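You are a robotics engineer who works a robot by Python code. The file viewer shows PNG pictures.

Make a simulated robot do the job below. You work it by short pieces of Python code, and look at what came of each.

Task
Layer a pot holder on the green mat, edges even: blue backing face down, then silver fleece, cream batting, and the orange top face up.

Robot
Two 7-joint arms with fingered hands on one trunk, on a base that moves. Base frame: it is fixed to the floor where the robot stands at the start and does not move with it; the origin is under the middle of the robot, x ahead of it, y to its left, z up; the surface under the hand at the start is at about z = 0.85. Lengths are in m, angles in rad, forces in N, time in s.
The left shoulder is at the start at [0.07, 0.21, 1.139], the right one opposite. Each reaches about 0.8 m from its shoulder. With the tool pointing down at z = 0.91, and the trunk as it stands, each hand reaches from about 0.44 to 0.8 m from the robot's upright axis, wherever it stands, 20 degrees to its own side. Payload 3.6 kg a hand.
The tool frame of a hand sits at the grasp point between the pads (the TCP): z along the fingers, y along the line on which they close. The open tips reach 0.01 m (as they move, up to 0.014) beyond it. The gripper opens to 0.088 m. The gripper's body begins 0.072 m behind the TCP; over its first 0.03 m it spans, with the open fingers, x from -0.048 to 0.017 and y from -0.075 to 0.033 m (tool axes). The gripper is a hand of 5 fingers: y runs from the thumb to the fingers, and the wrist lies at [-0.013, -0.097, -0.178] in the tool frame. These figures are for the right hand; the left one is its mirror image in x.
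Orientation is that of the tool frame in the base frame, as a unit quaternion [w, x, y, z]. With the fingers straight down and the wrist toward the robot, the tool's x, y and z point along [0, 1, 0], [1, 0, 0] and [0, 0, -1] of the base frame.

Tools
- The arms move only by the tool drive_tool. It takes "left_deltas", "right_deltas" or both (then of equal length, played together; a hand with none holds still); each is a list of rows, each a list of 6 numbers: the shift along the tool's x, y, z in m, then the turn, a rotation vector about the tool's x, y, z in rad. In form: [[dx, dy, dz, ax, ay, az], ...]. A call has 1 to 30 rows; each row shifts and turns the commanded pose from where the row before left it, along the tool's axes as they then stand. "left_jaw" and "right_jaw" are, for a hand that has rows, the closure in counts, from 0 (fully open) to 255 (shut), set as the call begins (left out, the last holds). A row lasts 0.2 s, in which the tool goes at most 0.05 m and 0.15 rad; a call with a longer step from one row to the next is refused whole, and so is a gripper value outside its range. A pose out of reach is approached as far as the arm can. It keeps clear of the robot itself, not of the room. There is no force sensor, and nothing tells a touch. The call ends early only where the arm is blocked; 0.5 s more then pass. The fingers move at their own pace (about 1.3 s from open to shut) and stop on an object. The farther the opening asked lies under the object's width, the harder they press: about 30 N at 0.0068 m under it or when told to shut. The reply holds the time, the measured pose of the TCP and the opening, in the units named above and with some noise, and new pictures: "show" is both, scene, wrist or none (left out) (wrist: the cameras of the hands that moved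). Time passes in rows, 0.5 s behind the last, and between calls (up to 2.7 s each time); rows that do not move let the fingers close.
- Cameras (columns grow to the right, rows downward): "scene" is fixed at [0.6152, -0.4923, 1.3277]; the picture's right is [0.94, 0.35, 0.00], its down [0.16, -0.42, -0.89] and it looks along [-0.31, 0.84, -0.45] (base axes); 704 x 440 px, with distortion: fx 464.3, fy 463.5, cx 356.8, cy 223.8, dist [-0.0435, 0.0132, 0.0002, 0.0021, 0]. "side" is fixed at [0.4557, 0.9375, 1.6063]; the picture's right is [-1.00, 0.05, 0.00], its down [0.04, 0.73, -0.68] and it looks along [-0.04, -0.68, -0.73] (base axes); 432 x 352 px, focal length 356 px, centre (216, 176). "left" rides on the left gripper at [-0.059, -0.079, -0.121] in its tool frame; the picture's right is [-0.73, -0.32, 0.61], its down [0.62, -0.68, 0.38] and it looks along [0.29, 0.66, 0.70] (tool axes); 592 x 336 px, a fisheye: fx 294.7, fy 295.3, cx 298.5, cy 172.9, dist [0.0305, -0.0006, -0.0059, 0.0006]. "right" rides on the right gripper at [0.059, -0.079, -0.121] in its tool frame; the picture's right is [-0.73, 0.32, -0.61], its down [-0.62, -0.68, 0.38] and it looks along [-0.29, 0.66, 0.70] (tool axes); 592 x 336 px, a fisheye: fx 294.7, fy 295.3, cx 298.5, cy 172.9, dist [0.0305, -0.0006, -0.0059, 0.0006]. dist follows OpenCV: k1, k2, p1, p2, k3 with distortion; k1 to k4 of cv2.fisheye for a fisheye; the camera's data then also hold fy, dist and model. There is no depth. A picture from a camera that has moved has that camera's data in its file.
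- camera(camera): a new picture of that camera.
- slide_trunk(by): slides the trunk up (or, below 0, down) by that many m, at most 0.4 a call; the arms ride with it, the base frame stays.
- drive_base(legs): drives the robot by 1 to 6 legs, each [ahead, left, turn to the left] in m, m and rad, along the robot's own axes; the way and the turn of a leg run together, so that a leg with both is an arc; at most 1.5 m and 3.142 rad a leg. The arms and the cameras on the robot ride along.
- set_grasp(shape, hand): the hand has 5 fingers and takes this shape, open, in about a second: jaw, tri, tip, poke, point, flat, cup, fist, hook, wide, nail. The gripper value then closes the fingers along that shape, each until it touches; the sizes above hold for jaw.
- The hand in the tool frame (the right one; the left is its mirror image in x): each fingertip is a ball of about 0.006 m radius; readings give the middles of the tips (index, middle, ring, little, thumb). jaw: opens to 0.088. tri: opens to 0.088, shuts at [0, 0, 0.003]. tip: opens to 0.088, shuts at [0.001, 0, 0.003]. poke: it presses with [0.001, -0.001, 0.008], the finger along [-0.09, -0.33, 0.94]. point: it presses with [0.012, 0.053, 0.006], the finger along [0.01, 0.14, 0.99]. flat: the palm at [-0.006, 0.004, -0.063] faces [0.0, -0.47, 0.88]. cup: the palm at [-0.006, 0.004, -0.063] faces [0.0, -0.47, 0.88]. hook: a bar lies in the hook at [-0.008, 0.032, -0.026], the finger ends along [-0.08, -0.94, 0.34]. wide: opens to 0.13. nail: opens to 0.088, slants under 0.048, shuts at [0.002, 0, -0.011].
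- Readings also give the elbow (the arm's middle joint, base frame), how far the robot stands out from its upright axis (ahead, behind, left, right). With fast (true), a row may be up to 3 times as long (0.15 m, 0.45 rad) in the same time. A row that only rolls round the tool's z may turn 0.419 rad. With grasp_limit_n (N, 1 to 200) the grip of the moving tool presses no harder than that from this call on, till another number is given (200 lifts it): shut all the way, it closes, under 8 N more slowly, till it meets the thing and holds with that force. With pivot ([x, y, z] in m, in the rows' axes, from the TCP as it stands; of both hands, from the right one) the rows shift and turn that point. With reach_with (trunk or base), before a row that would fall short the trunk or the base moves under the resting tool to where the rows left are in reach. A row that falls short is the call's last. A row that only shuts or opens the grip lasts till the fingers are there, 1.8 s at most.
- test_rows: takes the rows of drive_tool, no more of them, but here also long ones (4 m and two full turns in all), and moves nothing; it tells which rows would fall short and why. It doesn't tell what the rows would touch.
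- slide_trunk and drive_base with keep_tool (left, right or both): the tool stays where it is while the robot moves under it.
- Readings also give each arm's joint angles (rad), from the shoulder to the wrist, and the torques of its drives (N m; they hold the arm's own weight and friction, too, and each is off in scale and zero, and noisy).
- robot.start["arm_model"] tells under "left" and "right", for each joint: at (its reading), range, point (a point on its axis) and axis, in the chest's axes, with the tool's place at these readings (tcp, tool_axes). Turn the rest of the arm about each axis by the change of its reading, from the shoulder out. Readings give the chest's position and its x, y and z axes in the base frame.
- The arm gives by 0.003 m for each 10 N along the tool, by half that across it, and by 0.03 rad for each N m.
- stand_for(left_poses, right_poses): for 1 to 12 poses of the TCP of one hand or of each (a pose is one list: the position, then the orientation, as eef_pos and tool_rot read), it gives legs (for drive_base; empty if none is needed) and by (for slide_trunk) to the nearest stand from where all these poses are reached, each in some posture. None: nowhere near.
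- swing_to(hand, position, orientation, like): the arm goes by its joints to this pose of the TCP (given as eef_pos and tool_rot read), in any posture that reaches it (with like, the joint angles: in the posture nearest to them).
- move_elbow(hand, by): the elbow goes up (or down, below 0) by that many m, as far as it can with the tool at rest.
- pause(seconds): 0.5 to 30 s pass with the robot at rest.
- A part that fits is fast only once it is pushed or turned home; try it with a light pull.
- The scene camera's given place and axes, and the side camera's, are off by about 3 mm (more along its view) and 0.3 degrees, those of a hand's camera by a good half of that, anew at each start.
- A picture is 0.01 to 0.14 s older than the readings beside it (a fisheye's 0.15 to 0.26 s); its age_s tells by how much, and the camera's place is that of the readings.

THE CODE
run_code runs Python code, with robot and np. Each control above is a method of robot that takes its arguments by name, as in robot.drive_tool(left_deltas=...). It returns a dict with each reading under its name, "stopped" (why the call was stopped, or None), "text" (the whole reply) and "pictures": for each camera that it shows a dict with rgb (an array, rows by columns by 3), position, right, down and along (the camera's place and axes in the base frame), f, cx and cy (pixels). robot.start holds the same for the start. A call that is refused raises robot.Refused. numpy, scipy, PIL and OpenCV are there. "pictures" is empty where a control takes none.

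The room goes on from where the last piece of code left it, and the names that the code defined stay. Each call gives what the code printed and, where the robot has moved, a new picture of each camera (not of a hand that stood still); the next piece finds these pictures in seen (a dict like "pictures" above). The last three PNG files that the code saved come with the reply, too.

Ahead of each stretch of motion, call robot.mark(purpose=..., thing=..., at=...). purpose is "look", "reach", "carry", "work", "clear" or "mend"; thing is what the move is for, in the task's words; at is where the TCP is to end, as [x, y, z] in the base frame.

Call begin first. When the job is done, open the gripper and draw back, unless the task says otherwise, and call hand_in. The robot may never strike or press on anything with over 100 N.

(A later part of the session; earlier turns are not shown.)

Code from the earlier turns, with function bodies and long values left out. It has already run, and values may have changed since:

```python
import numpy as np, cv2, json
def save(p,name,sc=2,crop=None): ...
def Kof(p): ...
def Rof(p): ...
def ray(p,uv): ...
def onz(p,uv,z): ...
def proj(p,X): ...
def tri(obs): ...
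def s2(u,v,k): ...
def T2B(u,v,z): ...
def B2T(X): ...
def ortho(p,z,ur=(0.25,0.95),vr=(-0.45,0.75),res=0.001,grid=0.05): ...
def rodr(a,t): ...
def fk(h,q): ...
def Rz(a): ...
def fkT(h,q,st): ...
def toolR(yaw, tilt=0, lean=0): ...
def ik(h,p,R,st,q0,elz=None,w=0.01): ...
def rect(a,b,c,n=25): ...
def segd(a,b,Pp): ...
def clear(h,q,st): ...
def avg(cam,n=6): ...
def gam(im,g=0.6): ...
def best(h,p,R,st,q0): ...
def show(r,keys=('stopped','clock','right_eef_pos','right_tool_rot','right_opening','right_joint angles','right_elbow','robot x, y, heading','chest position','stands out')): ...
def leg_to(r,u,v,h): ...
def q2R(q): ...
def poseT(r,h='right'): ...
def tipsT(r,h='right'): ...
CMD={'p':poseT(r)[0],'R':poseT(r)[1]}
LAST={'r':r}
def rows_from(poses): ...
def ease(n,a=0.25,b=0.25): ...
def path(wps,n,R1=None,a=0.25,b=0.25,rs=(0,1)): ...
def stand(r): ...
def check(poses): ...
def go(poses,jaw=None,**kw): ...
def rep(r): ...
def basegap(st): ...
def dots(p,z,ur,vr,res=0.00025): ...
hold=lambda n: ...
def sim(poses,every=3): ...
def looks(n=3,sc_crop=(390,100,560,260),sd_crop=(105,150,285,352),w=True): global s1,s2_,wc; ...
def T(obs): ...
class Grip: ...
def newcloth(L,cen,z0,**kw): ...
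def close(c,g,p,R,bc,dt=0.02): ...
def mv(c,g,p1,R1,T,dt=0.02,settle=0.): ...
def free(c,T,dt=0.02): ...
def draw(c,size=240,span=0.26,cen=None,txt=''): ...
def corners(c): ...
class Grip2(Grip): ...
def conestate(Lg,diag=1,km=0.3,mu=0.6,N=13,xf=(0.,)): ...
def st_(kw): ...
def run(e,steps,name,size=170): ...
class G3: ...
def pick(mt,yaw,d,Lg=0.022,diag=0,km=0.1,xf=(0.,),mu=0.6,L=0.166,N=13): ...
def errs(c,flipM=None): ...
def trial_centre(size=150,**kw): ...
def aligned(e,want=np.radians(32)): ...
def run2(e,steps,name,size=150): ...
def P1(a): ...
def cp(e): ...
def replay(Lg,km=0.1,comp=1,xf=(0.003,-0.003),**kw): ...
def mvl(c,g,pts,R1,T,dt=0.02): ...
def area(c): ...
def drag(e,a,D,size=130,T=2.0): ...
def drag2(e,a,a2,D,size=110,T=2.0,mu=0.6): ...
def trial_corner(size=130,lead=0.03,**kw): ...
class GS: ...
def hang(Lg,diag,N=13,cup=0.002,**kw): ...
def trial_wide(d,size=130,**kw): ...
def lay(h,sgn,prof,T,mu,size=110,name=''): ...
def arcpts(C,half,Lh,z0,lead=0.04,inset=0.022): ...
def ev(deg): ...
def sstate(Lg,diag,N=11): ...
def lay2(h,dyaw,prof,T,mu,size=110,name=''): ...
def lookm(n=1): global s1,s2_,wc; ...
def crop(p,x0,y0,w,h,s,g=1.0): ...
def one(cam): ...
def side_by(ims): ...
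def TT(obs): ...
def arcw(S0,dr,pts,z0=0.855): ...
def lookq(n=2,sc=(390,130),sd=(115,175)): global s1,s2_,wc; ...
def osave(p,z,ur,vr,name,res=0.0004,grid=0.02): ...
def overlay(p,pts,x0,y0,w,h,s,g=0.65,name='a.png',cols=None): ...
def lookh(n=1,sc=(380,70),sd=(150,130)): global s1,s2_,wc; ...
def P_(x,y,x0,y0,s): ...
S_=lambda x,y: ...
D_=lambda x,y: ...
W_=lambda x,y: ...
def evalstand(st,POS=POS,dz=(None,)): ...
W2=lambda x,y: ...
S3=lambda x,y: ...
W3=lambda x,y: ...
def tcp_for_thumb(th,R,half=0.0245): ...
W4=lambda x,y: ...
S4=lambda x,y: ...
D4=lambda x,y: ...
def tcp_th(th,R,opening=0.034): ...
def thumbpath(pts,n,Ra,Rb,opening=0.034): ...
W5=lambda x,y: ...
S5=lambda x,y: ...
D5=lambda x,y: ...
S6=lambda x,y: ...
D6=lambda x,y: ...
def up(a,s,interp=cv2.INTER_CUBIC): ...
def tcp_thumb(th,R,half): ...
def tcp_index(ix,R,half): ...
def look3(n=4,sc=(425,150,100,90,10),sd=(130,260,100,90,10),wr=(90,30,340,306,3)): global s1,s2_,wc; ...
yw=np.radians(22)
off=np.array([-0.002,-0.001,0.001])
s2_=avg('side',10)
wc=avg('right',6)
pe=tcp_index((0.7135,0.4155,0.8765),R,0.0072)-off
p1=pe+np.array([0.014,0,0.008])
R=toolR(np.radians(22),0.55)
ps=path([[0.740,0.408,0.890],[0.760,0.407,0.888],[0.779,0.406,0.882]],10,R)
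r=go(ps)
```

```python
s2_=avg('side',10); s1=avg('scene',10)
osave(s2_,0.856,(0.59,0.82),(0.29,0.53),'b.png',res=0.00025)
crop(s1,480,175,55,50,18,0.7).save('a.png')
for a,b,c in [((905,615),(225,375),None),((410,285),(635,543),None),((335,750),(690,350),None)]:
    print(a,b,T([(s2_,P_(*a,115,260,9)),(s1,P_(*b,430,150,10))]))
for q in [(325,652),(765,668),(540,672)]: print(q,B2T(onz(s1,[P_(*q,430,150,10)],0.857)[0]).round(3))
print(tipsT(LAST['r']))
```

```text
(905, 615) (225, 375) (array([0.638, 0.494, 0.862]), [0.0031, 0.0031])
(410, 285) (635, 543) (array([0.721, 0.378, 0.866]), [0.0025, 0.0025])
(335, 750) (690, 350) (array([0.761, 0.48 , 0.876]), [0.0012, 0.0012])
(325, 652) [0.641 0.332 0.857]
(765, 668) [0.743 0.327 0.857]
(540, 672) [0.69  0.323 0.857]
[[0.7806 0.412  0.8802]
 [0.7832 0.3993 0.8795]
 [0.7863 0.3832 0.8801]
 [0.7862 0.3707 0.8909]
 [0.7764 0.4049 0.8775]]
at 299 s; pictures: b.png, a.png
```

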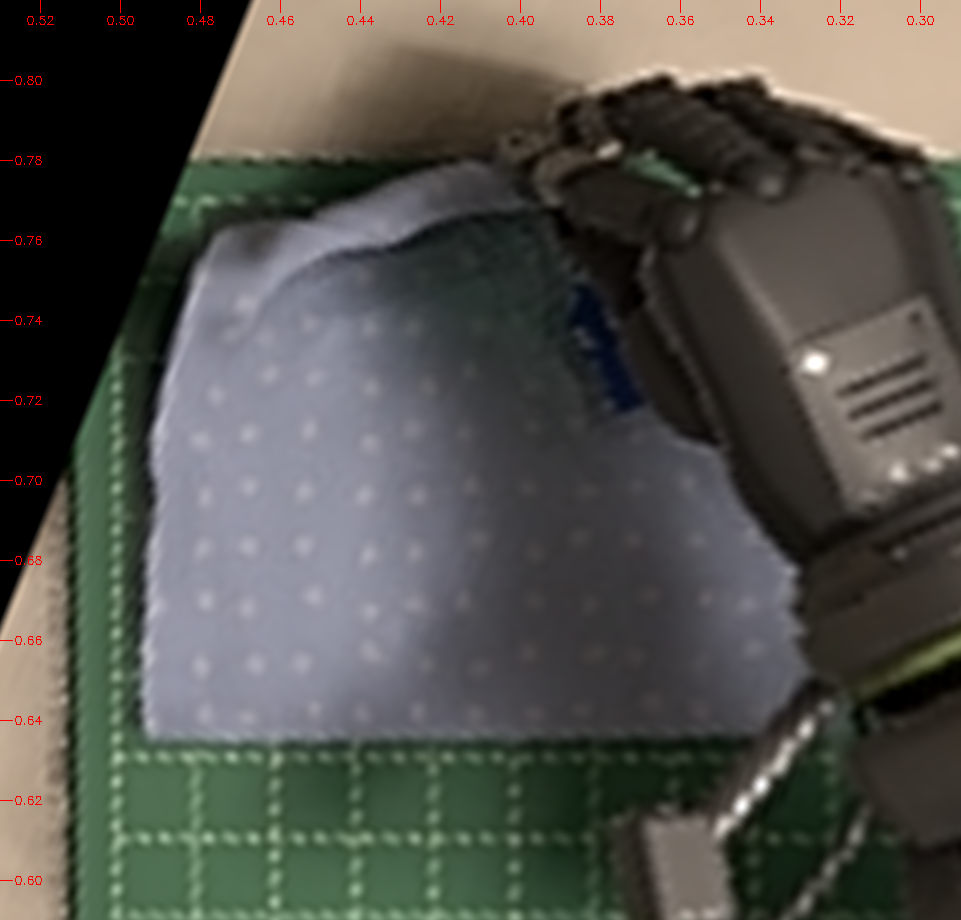

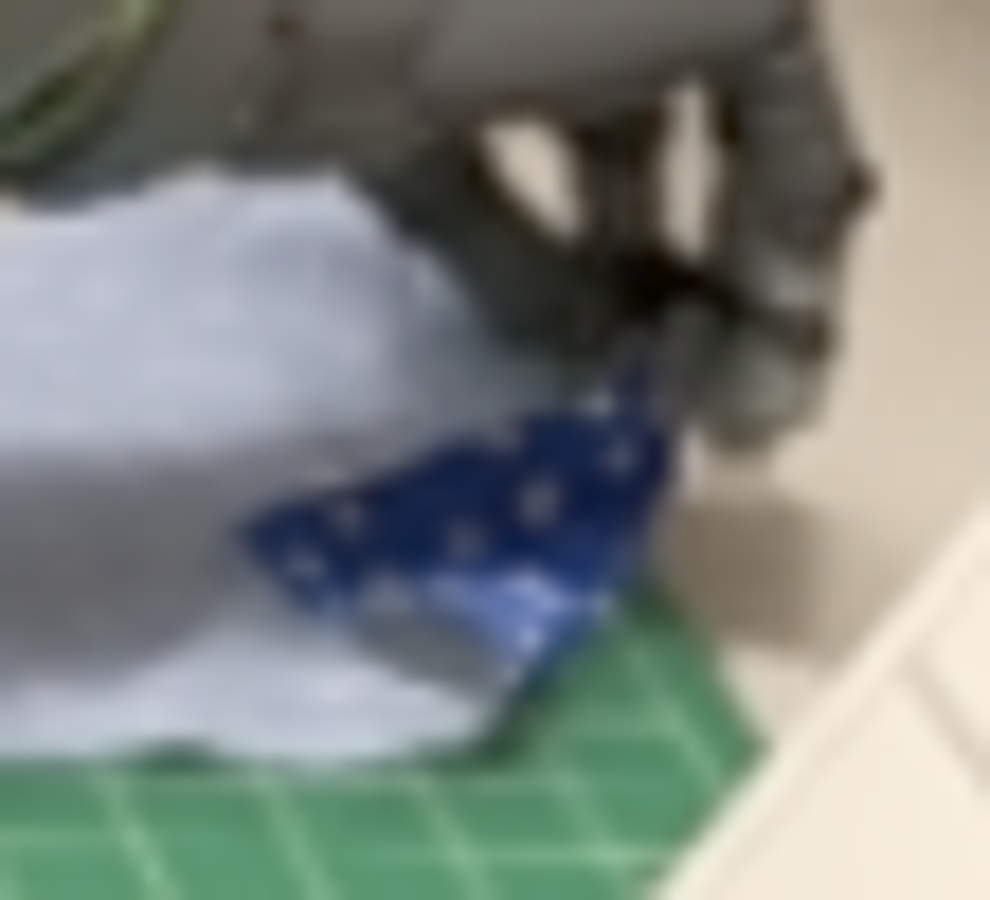

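```python
for ln in (0.3,-0.3):
    R=toolR(np.radians(22),0.55,ln); print(ln,R[:,0].round(2))
R=toolR(np.radians(22),0.6,0.0)
ln=0.3 if toolR(np.radians(22),0.55,0.3)[2,0]>0 else -0.3
R=toolR(np.radians(18),0.6,ln)
ps=path([[0.775,0.406,0.900],[0.764,0.405,0.922]],8,R)
check(ps); sim(ps,3)
```

```text
0.3 [-0.5   0.83  0.25]
-0.3 [-0.21  0.94 -0.25]
max step 0.0072 0.046
every row is in reach
right fingertips at the last pose, as now bent (base frame): [[0.593, 0.634, 0.922], [0.601, 0.624, 0.918], [0.609, 0.612, 0.916], [0.616, 0.598, 0.922], [0.592, 0.627, 0.917]]
[0.78 0.41 0.9 ] e0.000 m0.76 g0.12 s0.07
[0.77 0.41 0.92] e0.000 m0.82 g0.11 s0.08
[0.76 0.4  0.92] e0.000 m0.84 g0.10 s0.08
at 299 s; pictures: scene, side
```

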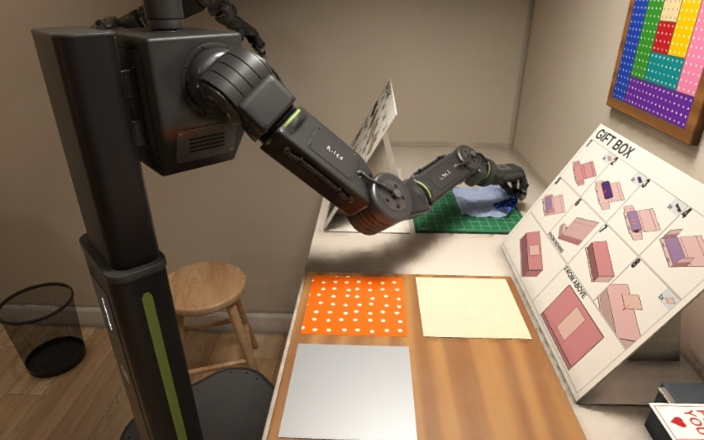

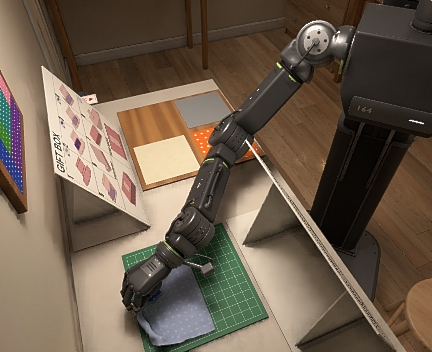

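```python
for y_ in (-5,3,10):
    R=toolR(np.radians(y_),0.6,0.3)
    ps=path([[0.775,0.406,0.900],[0.764,0.405,0.922]],8,R)
    print(y_,R[:,0].round(2)); check(ps); sim(ps,4)
```

```text
-5 [-0.08  0.97  0.24]
max step 0.0072 0.067
every row is in reach
right fingertips at the last pose, as now bent (base frame): [[0.595, 0.633, 0.922], [0.599, 0.621, 0.918], [0.602, 0.606, 0.916], [0.602, 0.591, 0.922], [0.592, 0.627, 0.917]]
[0.77 0.41 0.9 ] e0.000 m0.61 g0.13 s0.04
[0.76 0.4  0.92] e0.000 m0.48 g0.14 s0.02
3 [-0.22  0.95  0.24]
max step 0.0072 0.051
every row is in reach
right fingertips at the last pose, as now bent (base frame): [[0.595, 0.634, 0.922], [0.6, 0.622, 0.918], [0.605, 0.608, 0.916], [0.607, 0.593, 0.922], [0.592, 0.627, 0.917]]
[0.77 0.41 0.9 ] e0.000 m0.67 g0.12 s0.05
[0.76 0.4  0.92] e0.000 m0.60 g0.13 s0.04
10 [-0.33  0.91  0.24]
max step 0.0072 0.043
every row is in reach
right fingertips at the last pose, as now bent (base frame): [[0.594, 0.634, 0.922], [0.6, 0.623, 0.918], [0.607, 0.61, 0.916], [0.611, 0.595, 0.922], [0.592, 0.627, 0.917]]
[0.77 0.41 0.9 ] e0.000 m0.72 g0.12 s0.06
[0.76 0.4  0.92] e0.000 m0.71 g0.12 s0.06
at 299 s; pictures: scene, side
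```

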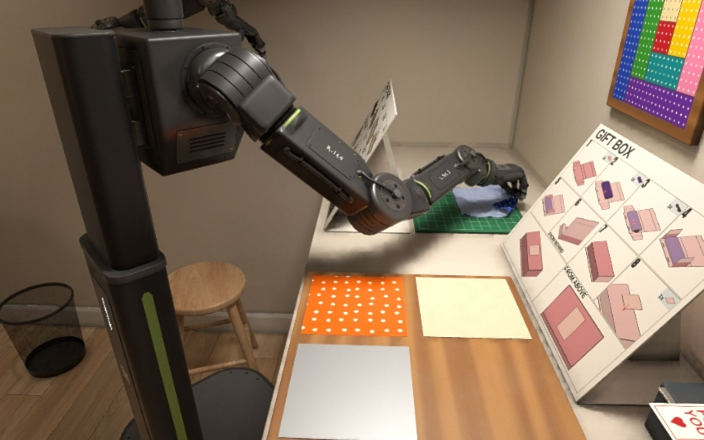

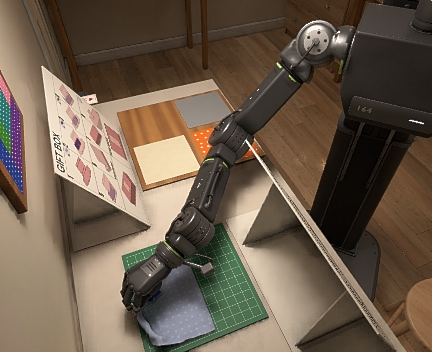

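```python
R=toolR(np.radians(6),0.6,0.3)
ps=path([[0.775,0.406,0.900],[0.764,0.405,0.922]],8,R)
robot.mark(purpose='mend',thing='blue backing',at=T2B(*ps[-1][0]).round(3).tolist())
r=go(ps)
look3(sc=(430,150,100,90,10),sd=(115,260,110,92,9),wr=(30,30,400,306,3))
```

```text
t 300.8 stopped None pT [0.7622 0.4041 0.9232] err [-0.0018 -0.0009  0.0012] rot err [ 0.003 -0.003 -0.002] open 0.0001
   q [ 0.501  0.506 -0.309  1.414 -0.293 -0.785  1.175] tq [13.97, 3.97, 4.23, 3.1, -0.41, 0.36, 0.12] elbow [0.417 0.091 0.972] chest z 1.1972 {'gift': 0.125, 'st2': 0.047}
    ["right joints allow a turn about the tool's z of: [2.269, -0.873]"]
at 301 s; pictures: scene, right, side, a.png, b.png, c.png
```

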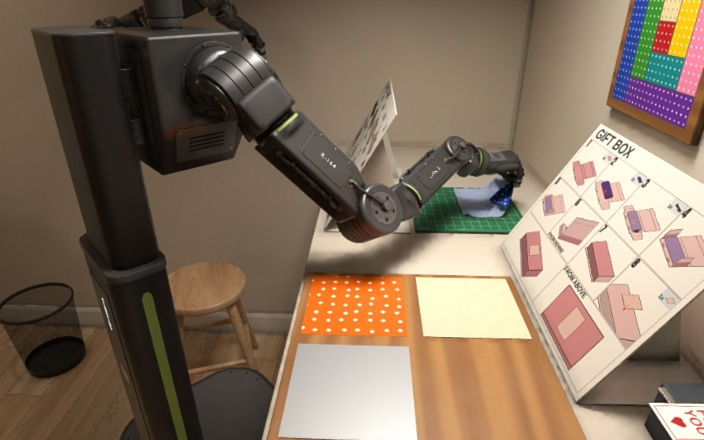

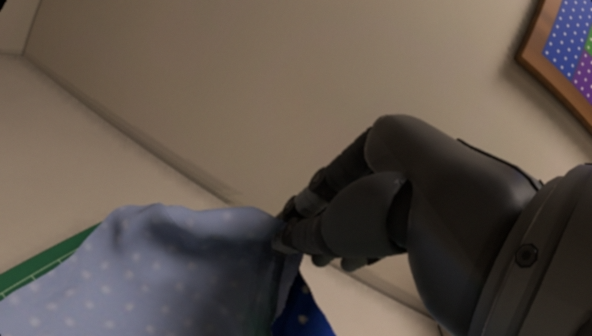

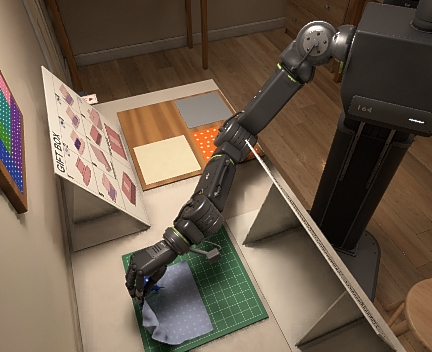

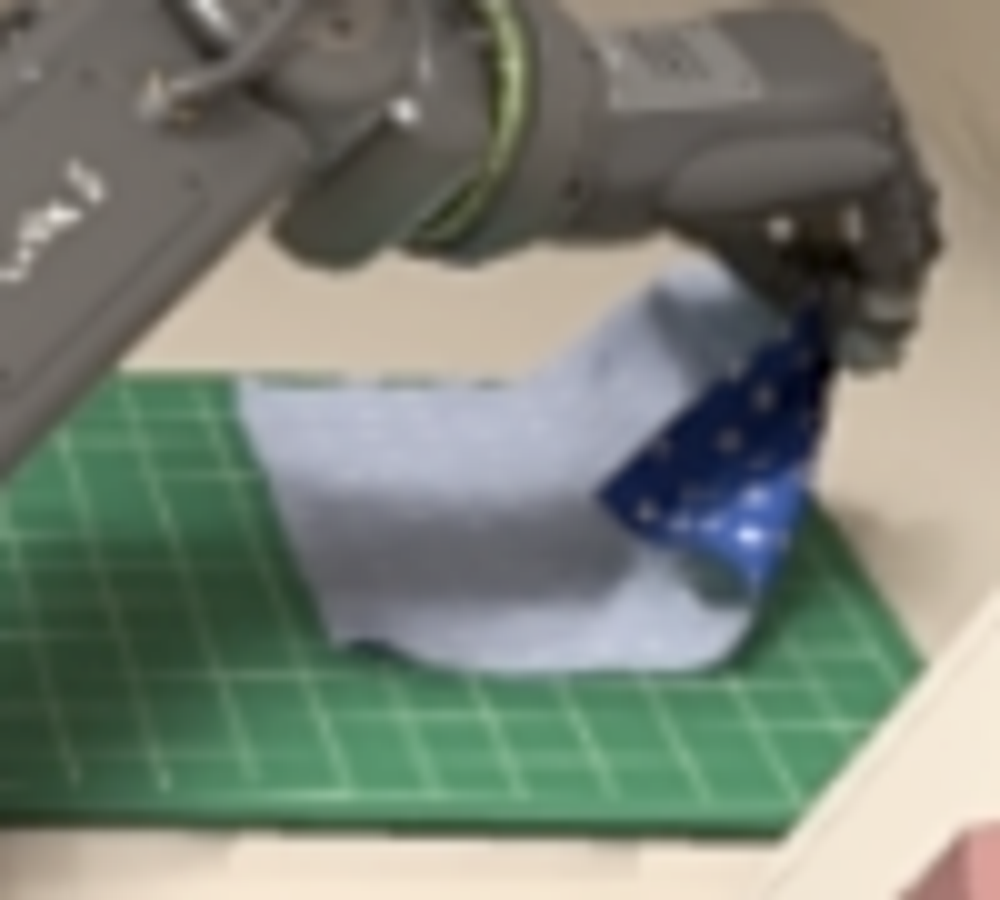

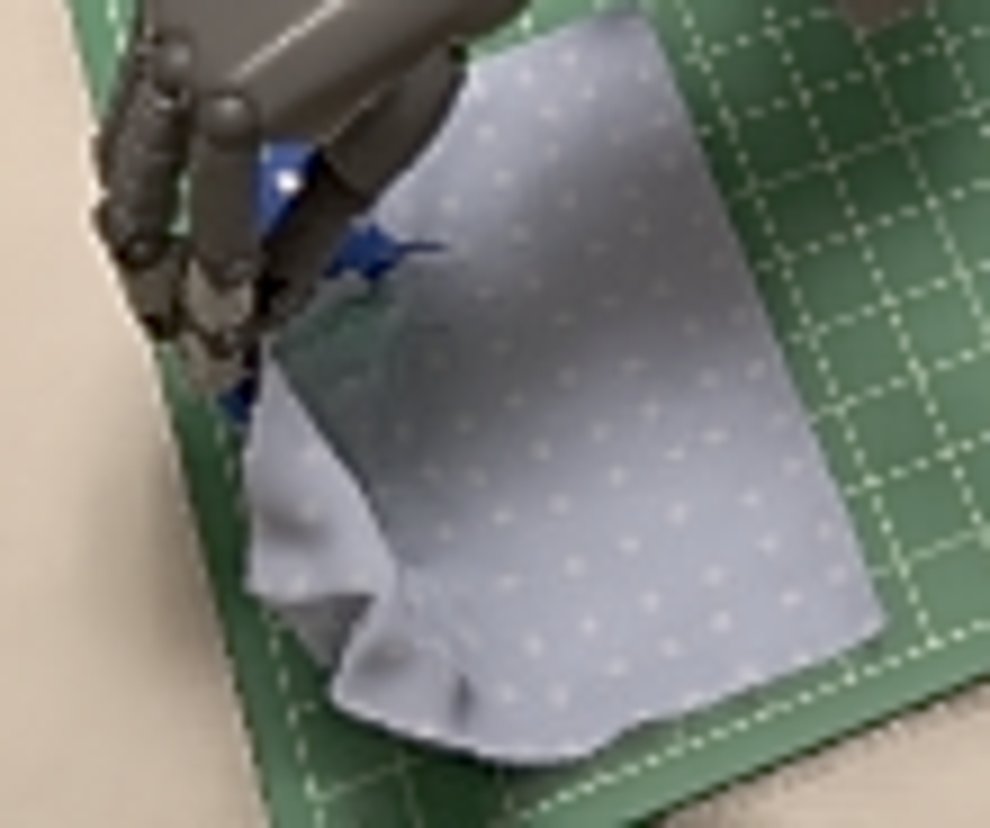

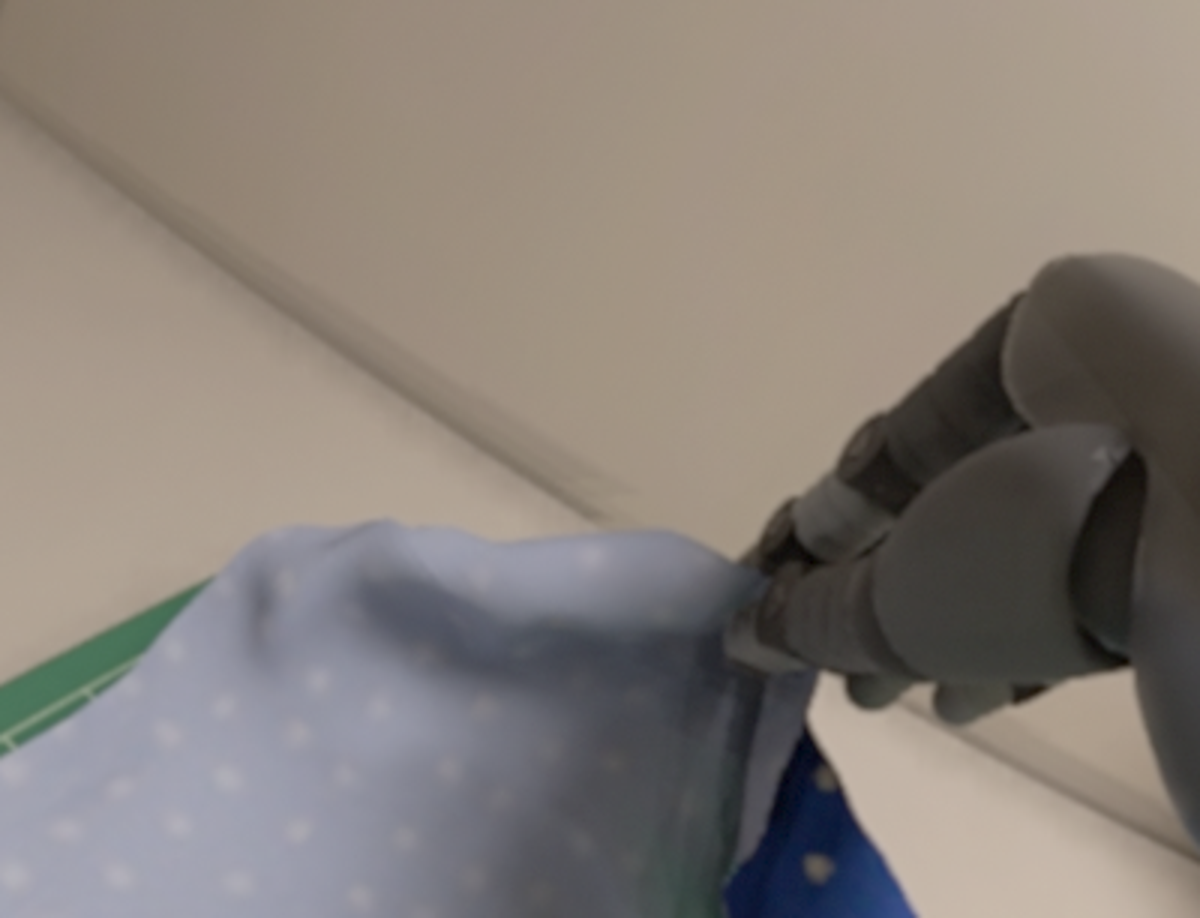

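```python
s2_=avg('side',16); s1=avg('scene',8); wc=avg('right',4)
crop(s2_,130,305,50,47,20,0.6).save('b.png')
crop(s1,478,168,48,42,20,0.7).save('a.png')
for a,b in [((250,590),(675,535)),((250,590),(500,545)),((330,700),(385,520)),((330,700),(280,530)),((245,470),(675,535)),((375,595),(385,520)),((450,745),(280,530)),((560,760),(135,665))]:
    print(a,b,T([(s2_,P_(*a,115,260,9)),(wc,P_(*b,30,30,3))]))
for q in [(335,672),(330,700),(250,590)]:
    print(q,[B2T(onz(s2_,[P_(*q,115,260,9)],z)[0]).round(3).tolist() for z in (0.856,0.87,0.89,0.91)])
```

```text
(250, 590) (675, 535) (array([0.773, 0.439, 0.91 ]), [0.0144, 0.0144])
(250, 590) (500, 545) (array([0.769, 0.452, 0.899]), [0.0026, 0.0026])
(330, 700) (385, 520) (array([0.76 , 0.475, 0.893]), [0.0001, 0.0001])
(330, 700) (280, 530) (array([0.753, 0.482, 0.889]), [0.0103, 0.0103])
(245, 470) (675, 535) (array([0.765, 0.428, 0.919]), [0.0039, 0.0039])
(375, 595) (385, 520) (array([0.743, 0.465, 0.906]), [0.0024, 0.0024])
(450, 745) (280, 530) (array([0.741, 0.489, 0.888]), [0.0032, 0.0032])
(560, 760) (135, 665) (array([0.717, 0.495, 0.861]), [0.0001, 0.0001])
(335, 672) [[0.759, 0.456, 0.856], [0.758, 0.462, 0.87], [0.758, 0.469, 0.89], [0.757, 0.477, 0.91]]
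(330, 700) [[0.761, 0.462, 0.856], [0.761, 0.467, 0.87], [0.76, 0.474, 0.89], [0.759, 0.482, 0.91]]
(250, 590) [[0.772, 0.431, 0.856], [0.771, 0.437, 0.87], [0.77, 0.445, 0.89], [0.769, 0.454, 0.91]]
at 301 s; pictures: b.png, a.png
```

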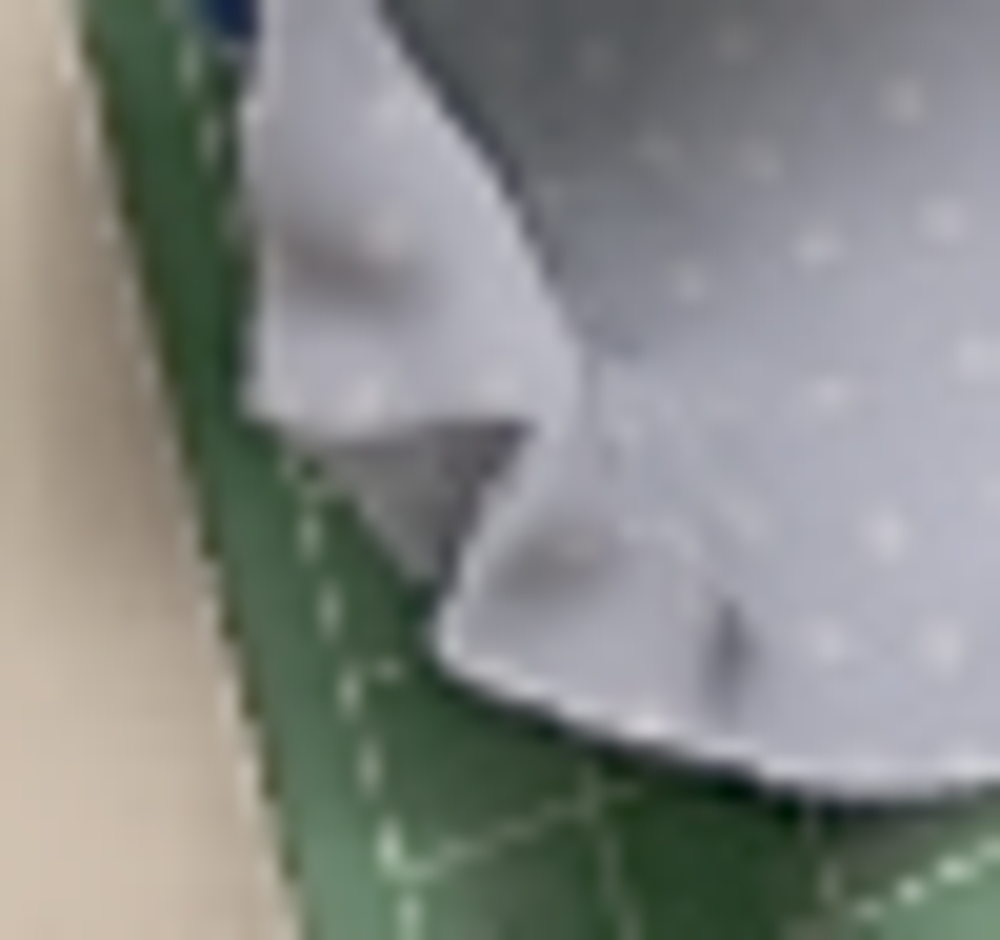

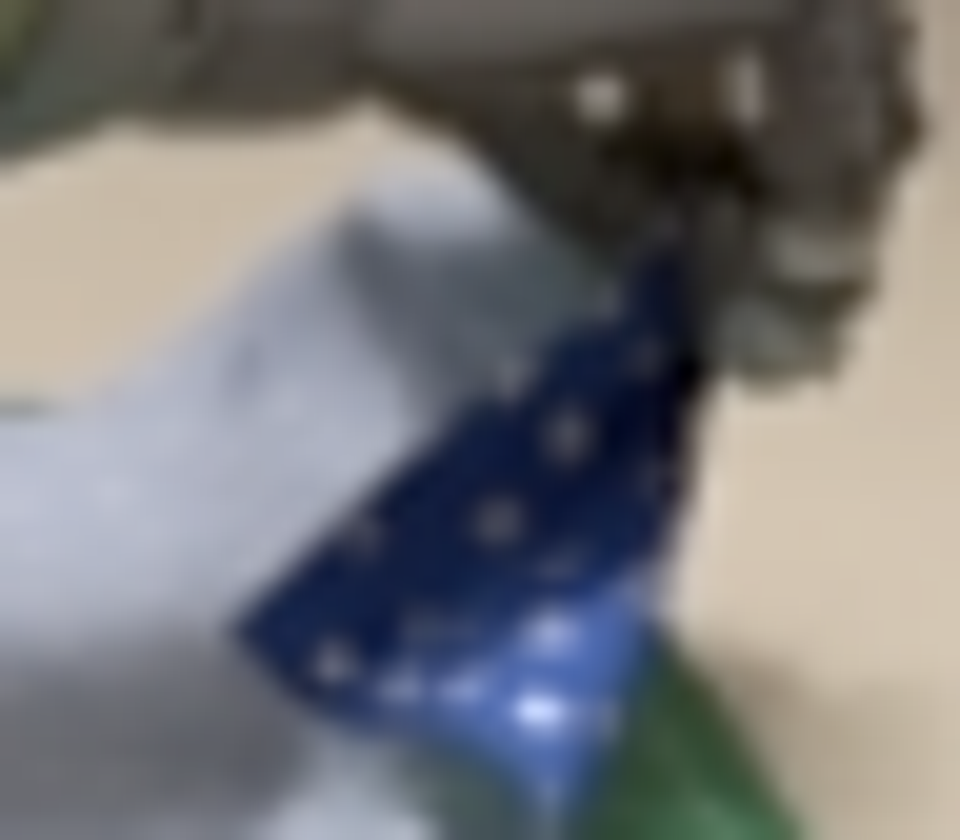

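```python
R=toolR(np.radians(10),0.6,0.25)
ps=path([[0.785,0.405,0.926],[0.803,0.405,0.924]],7,R)
c0=(CMD['p'].copy(),CMD['R'].copy())
check(ps); sim(ps,4)
CMD['p'],CMD['R']=ps[-1]
psb=path([[0.815,0.405,0.905],[0.822,0.405,0.875]],7,toolR(np.radians(12),0.5,0.05))
CMD['p'],CMD['R']=c0
check(ps+psb); sim(ps+psb,7)
robot.mark(purpose='mend',thing='blue backing',at=T2B(*psb[-1][0]).round(3).tolist())
r=go(ps)
look3(sc=(440,150,100,90,10),sd=(100,260,110,92,9),wr=(30,30,400,306,3))
```

```text
max step 0.0075 0.011
every row is in reach
right fingertips at the last pose, as now bent (base frame): [[0.631, 0.646, 0.924], [0.637, 0.635, 0.92], [0.644, 0.622, 0.919], [0.647, 0.607, 0.926], [0.629, 0.64, 0.919]]
[0.79 0.4  0.93] e0.000 m0.72 g0.12 s0.05
[0.8  0.4  0.92] e0.000 m0.78 g0.11 s0.06
max step 0.0102 0.04
every row is in reach
right fingertips at the last pose, as now bent (base frame): [[0.649, 0.652, 0.874], [0.655, 0.64, 0.872], [0.66, 0.626, 0.873], [0.663, 0.613, 0.883], [0.647, 0.645, 0.87]]
[0.8  0.4  0.92] e0.000 m0.78 g0.11 s0.06
[0.82 0.4  0.88] e0.000 m0.77 g0.12 s0.02
t 302.7 stopped None pT [0.8018 0.4047 0.9254] err [-0.0012 -0.0003  0.0014] rot err [ 0.005 -0.     0.001] open 0.0001
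   q [ 0.625  0.529 -0.347  1.22  -0.194 -0.665  1.084] tq [16.17, 4.19, 3.77, 2.86, -0.38, 0.37, 0.11] elbow [0.44  0.105 0.993] chest z 1.1972 {'gift': 0.113, 'st2': 0.057}
    ["right joints allow a turn about the tool's z of: [1.571, -0.698]"]
at 303 s; pictures: scene, right, side, a.png, b.png, c.png
```

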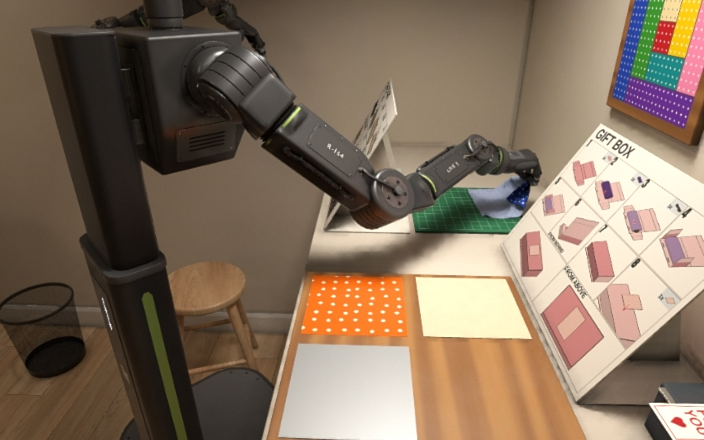

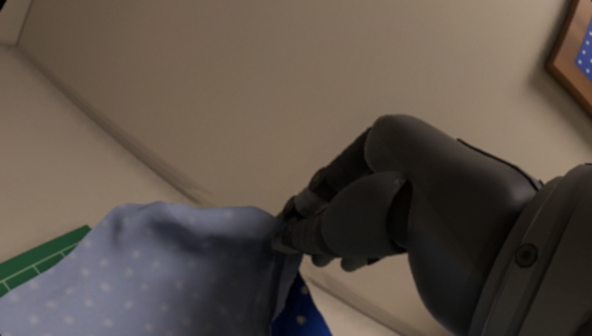

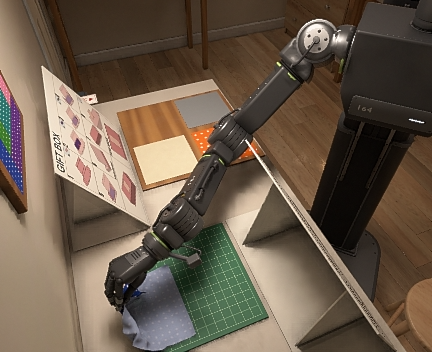

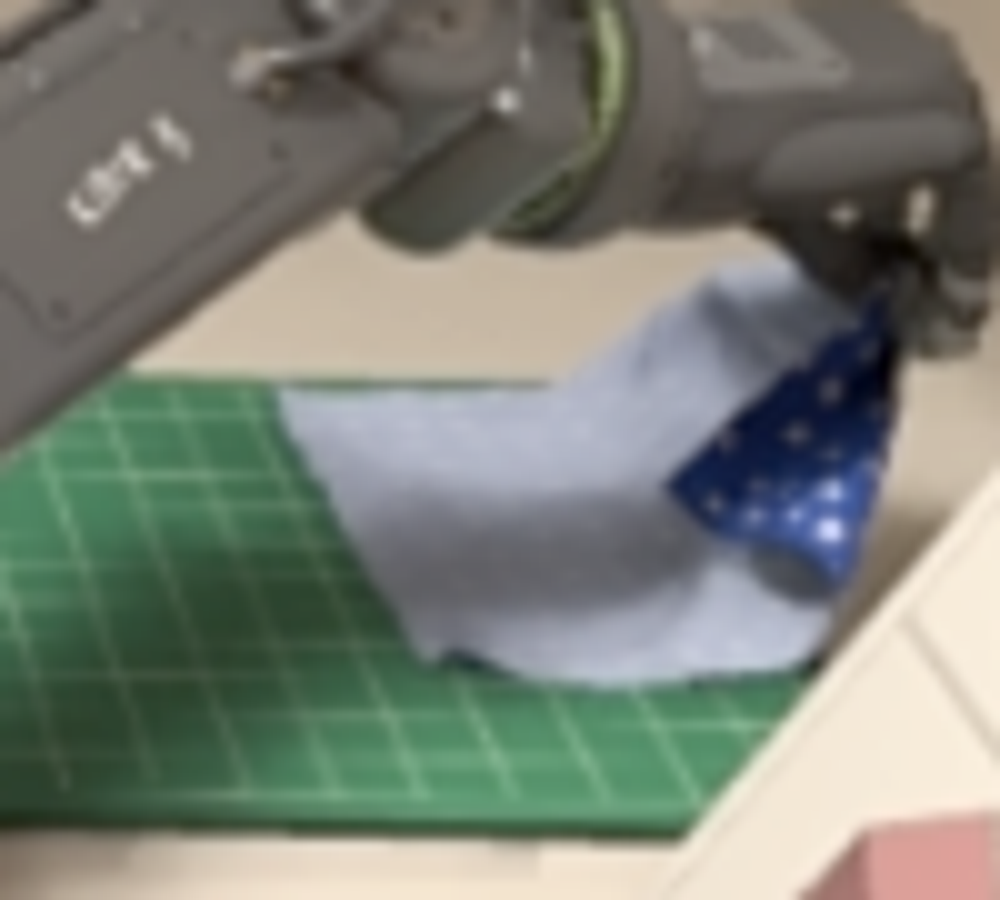

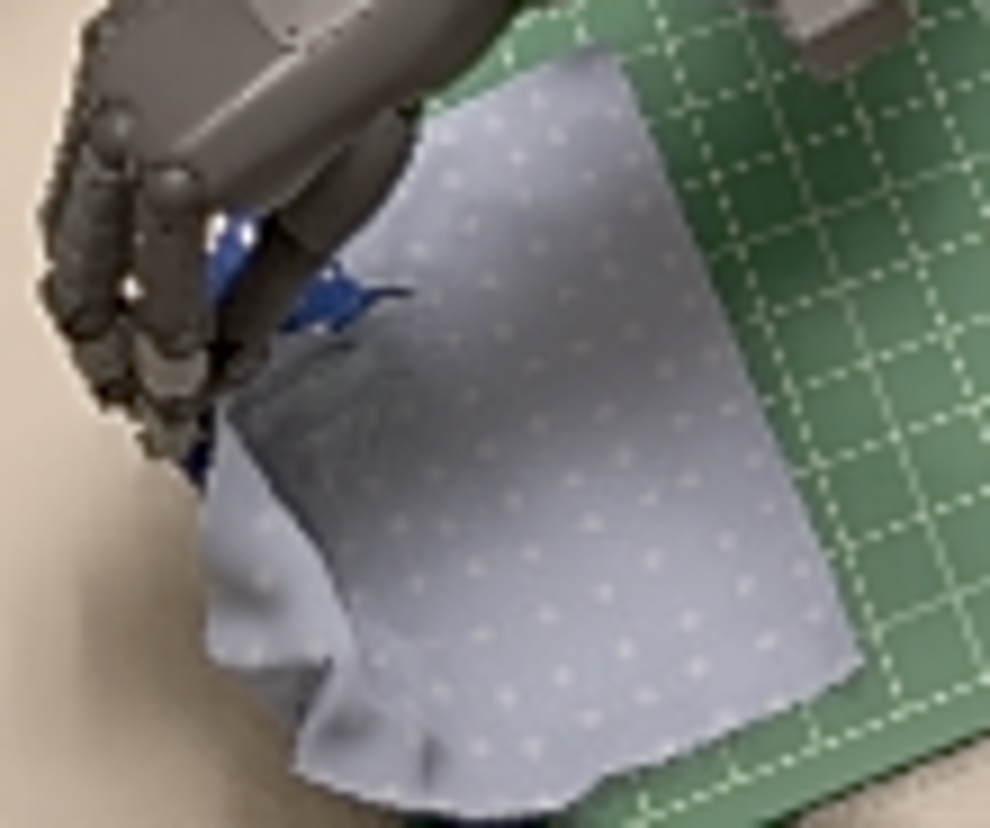

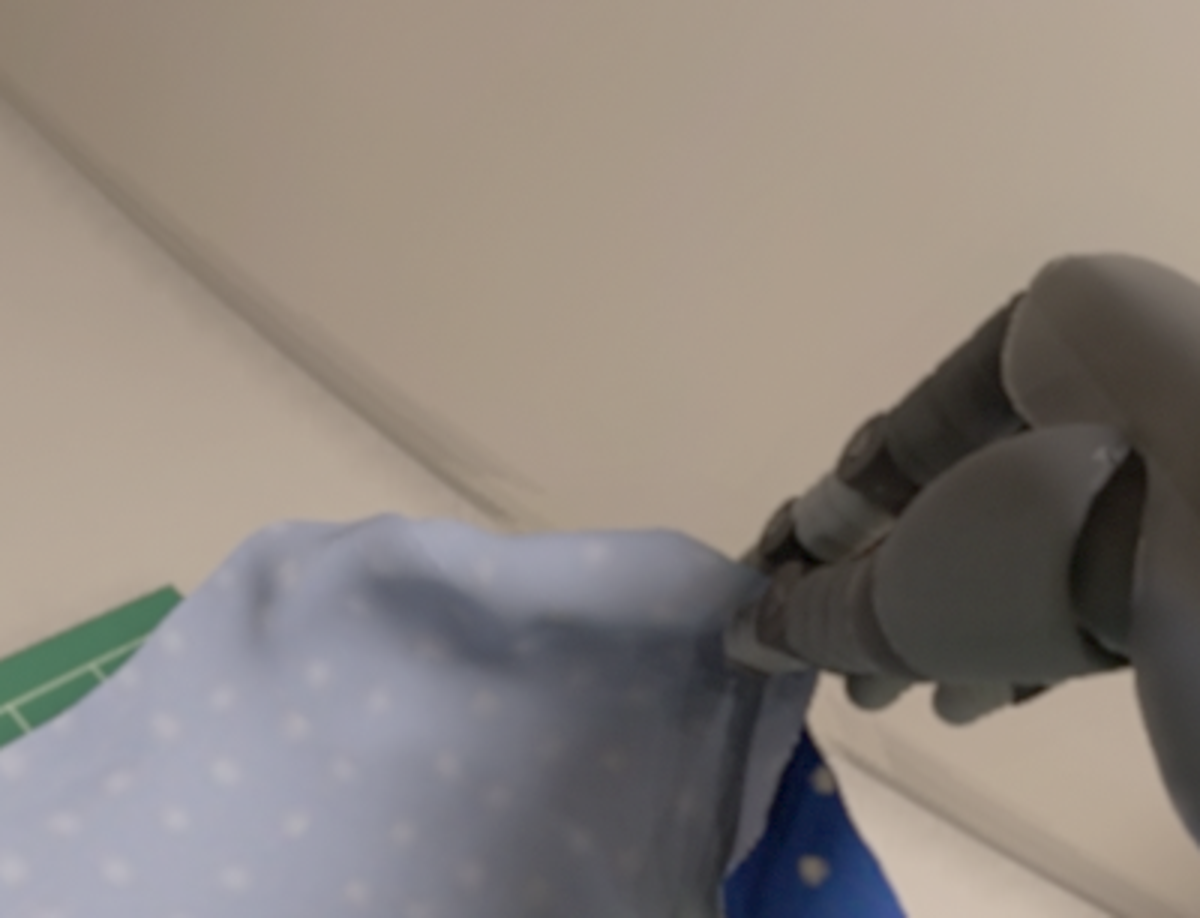

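```python
for y_,tl,ln,ue in [(20,0.6,0.15,0.812),(25,0.6,0.1,0.812),(20,0.55,0.2,0.81)]:
    psb=path([[0.807,0.405,0.905],[ue,0.405,0.878]],7,toolR(np.radians(y_),tl,ln))
    print(y_,tl,ln); check(psb); sim(psb,4)
print(B2T(onz(s2_,[P_(300,725,100,260,9)],0.863)[0]).round(3))
```

```text
20 0.6 0.15
max step 0.0089 0.027
every row is in reach
right fingertips at the last pose, as now bent (base frame): [[0.639, 0.649, 0.878], [0.646, 0.639, 0.875], [0.654, 0.626, 0.874], [0.66, 0.612, 0.882], [0.638, 0.642, 0.873]]
[0.81 0.4  0.9 ] e0.000 m0.91 g0.10 s0.06
[0.81 0.4  0.88] e0.000 m0.93 g0.08 s0.06
25 0.6 0.1
max step 0.0089 0.041
every row is in reach
right fingertips at the last pose, as now bent (base frame): [[0.638, 0.649, 0.877], [0.647, 0.639, 0.875], [0.655, 0.627, 0.875], [0.661, 0.614, 0.884], [0.638, 0.642, 0.873]]
[0.81 0.4  0.9 ] e0.000 m0.93 g0.09 s0.06
[0.81 0.4  0.88] e0.000 m0.92 g0.08 s0.07
20 0.55 0.2
max step 0.0089 0.031
every row is in reach
right fingertips at the last pose, as now bent (base frame): [[0.637, 0.649, 0.878], [0.644, 0.638, 0.874], [0.653, 0.626, 0.873], [0.659, 0.612, 0.881], [0.636, 0.641, 0.873]]
[0.81 0.4  0.9 ] e0.000 m0.91 g0.09 s0.06
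[0.81 0.4  0.88] e0.000 m0.93 g0.08 s0.07
[0.796 0.456 0.863]
at 303 s; pictures: scene, side
```

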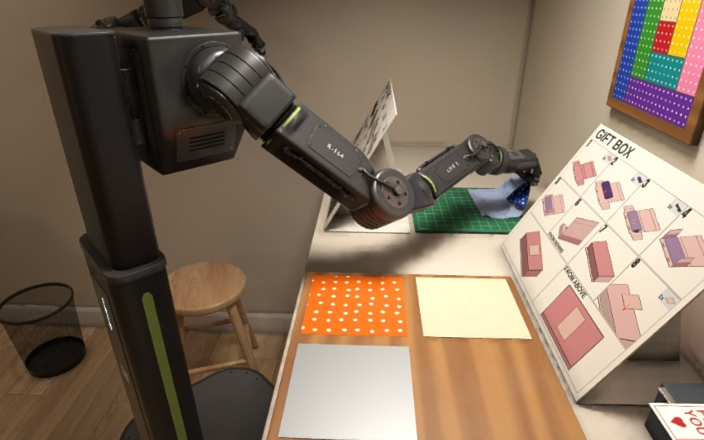

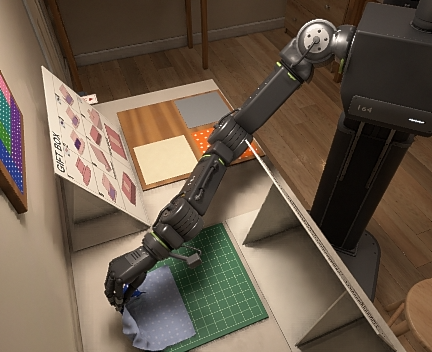

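```python
psb=path([[0.801,0.405,0.902],[0.798,0.405,0.880]],8,toolR(np.radians(16),0.52,0.2))
check(psb); sim(psb,4)
robot.mark(purpose='mend',thing='blue backing',at=T2B(*psb[-1][0]).round(3).tolist())
r=go(psb)
look3(sc=(440,150,100,90,10),sd=(100,260,110,92,9),wr=(30,30,400,306,3))
```

```text
max step 0.0074 0.02
every row is in reach
right fingertips at the last pose, as now bent (base frame): [[0.626, 0.645, 0.88], [0.633, 0.634, 0.876], [0.64, 0.621, 0.875], [0.645, 0.607, 0.883], [0.624, 0.638, 0.875]]
[0.8 0.4 0.9] e0.000 m0.82 g0.10 s0.06
[0.8  0.4  0.88] e0.000 m0.86 g0.10 s0.06
t 305.1 stopped None pT [0.7977 0.4051 0.8823] err [-0.0003  0.0001  0.0023] rot err [ 0.004  0.003 -0.   ] open 0.0001
   q [ 0.637  0.548 -0.415  1.115 -0.047 -0.579  0.984] tq [15.22, 4.35, 4.07, 3.18, -0.31, 0.35, 0.1] elbow [0.444 0.102 0.997] chest z 1.1972 {'gift': 0.099, 'st2': 0.064}
    ["right joints allow a turn about the tool's z of: [1.396, -0.524]"]
at 305 s; pictures: scene, right, side, a.png, b.png, c.png
```

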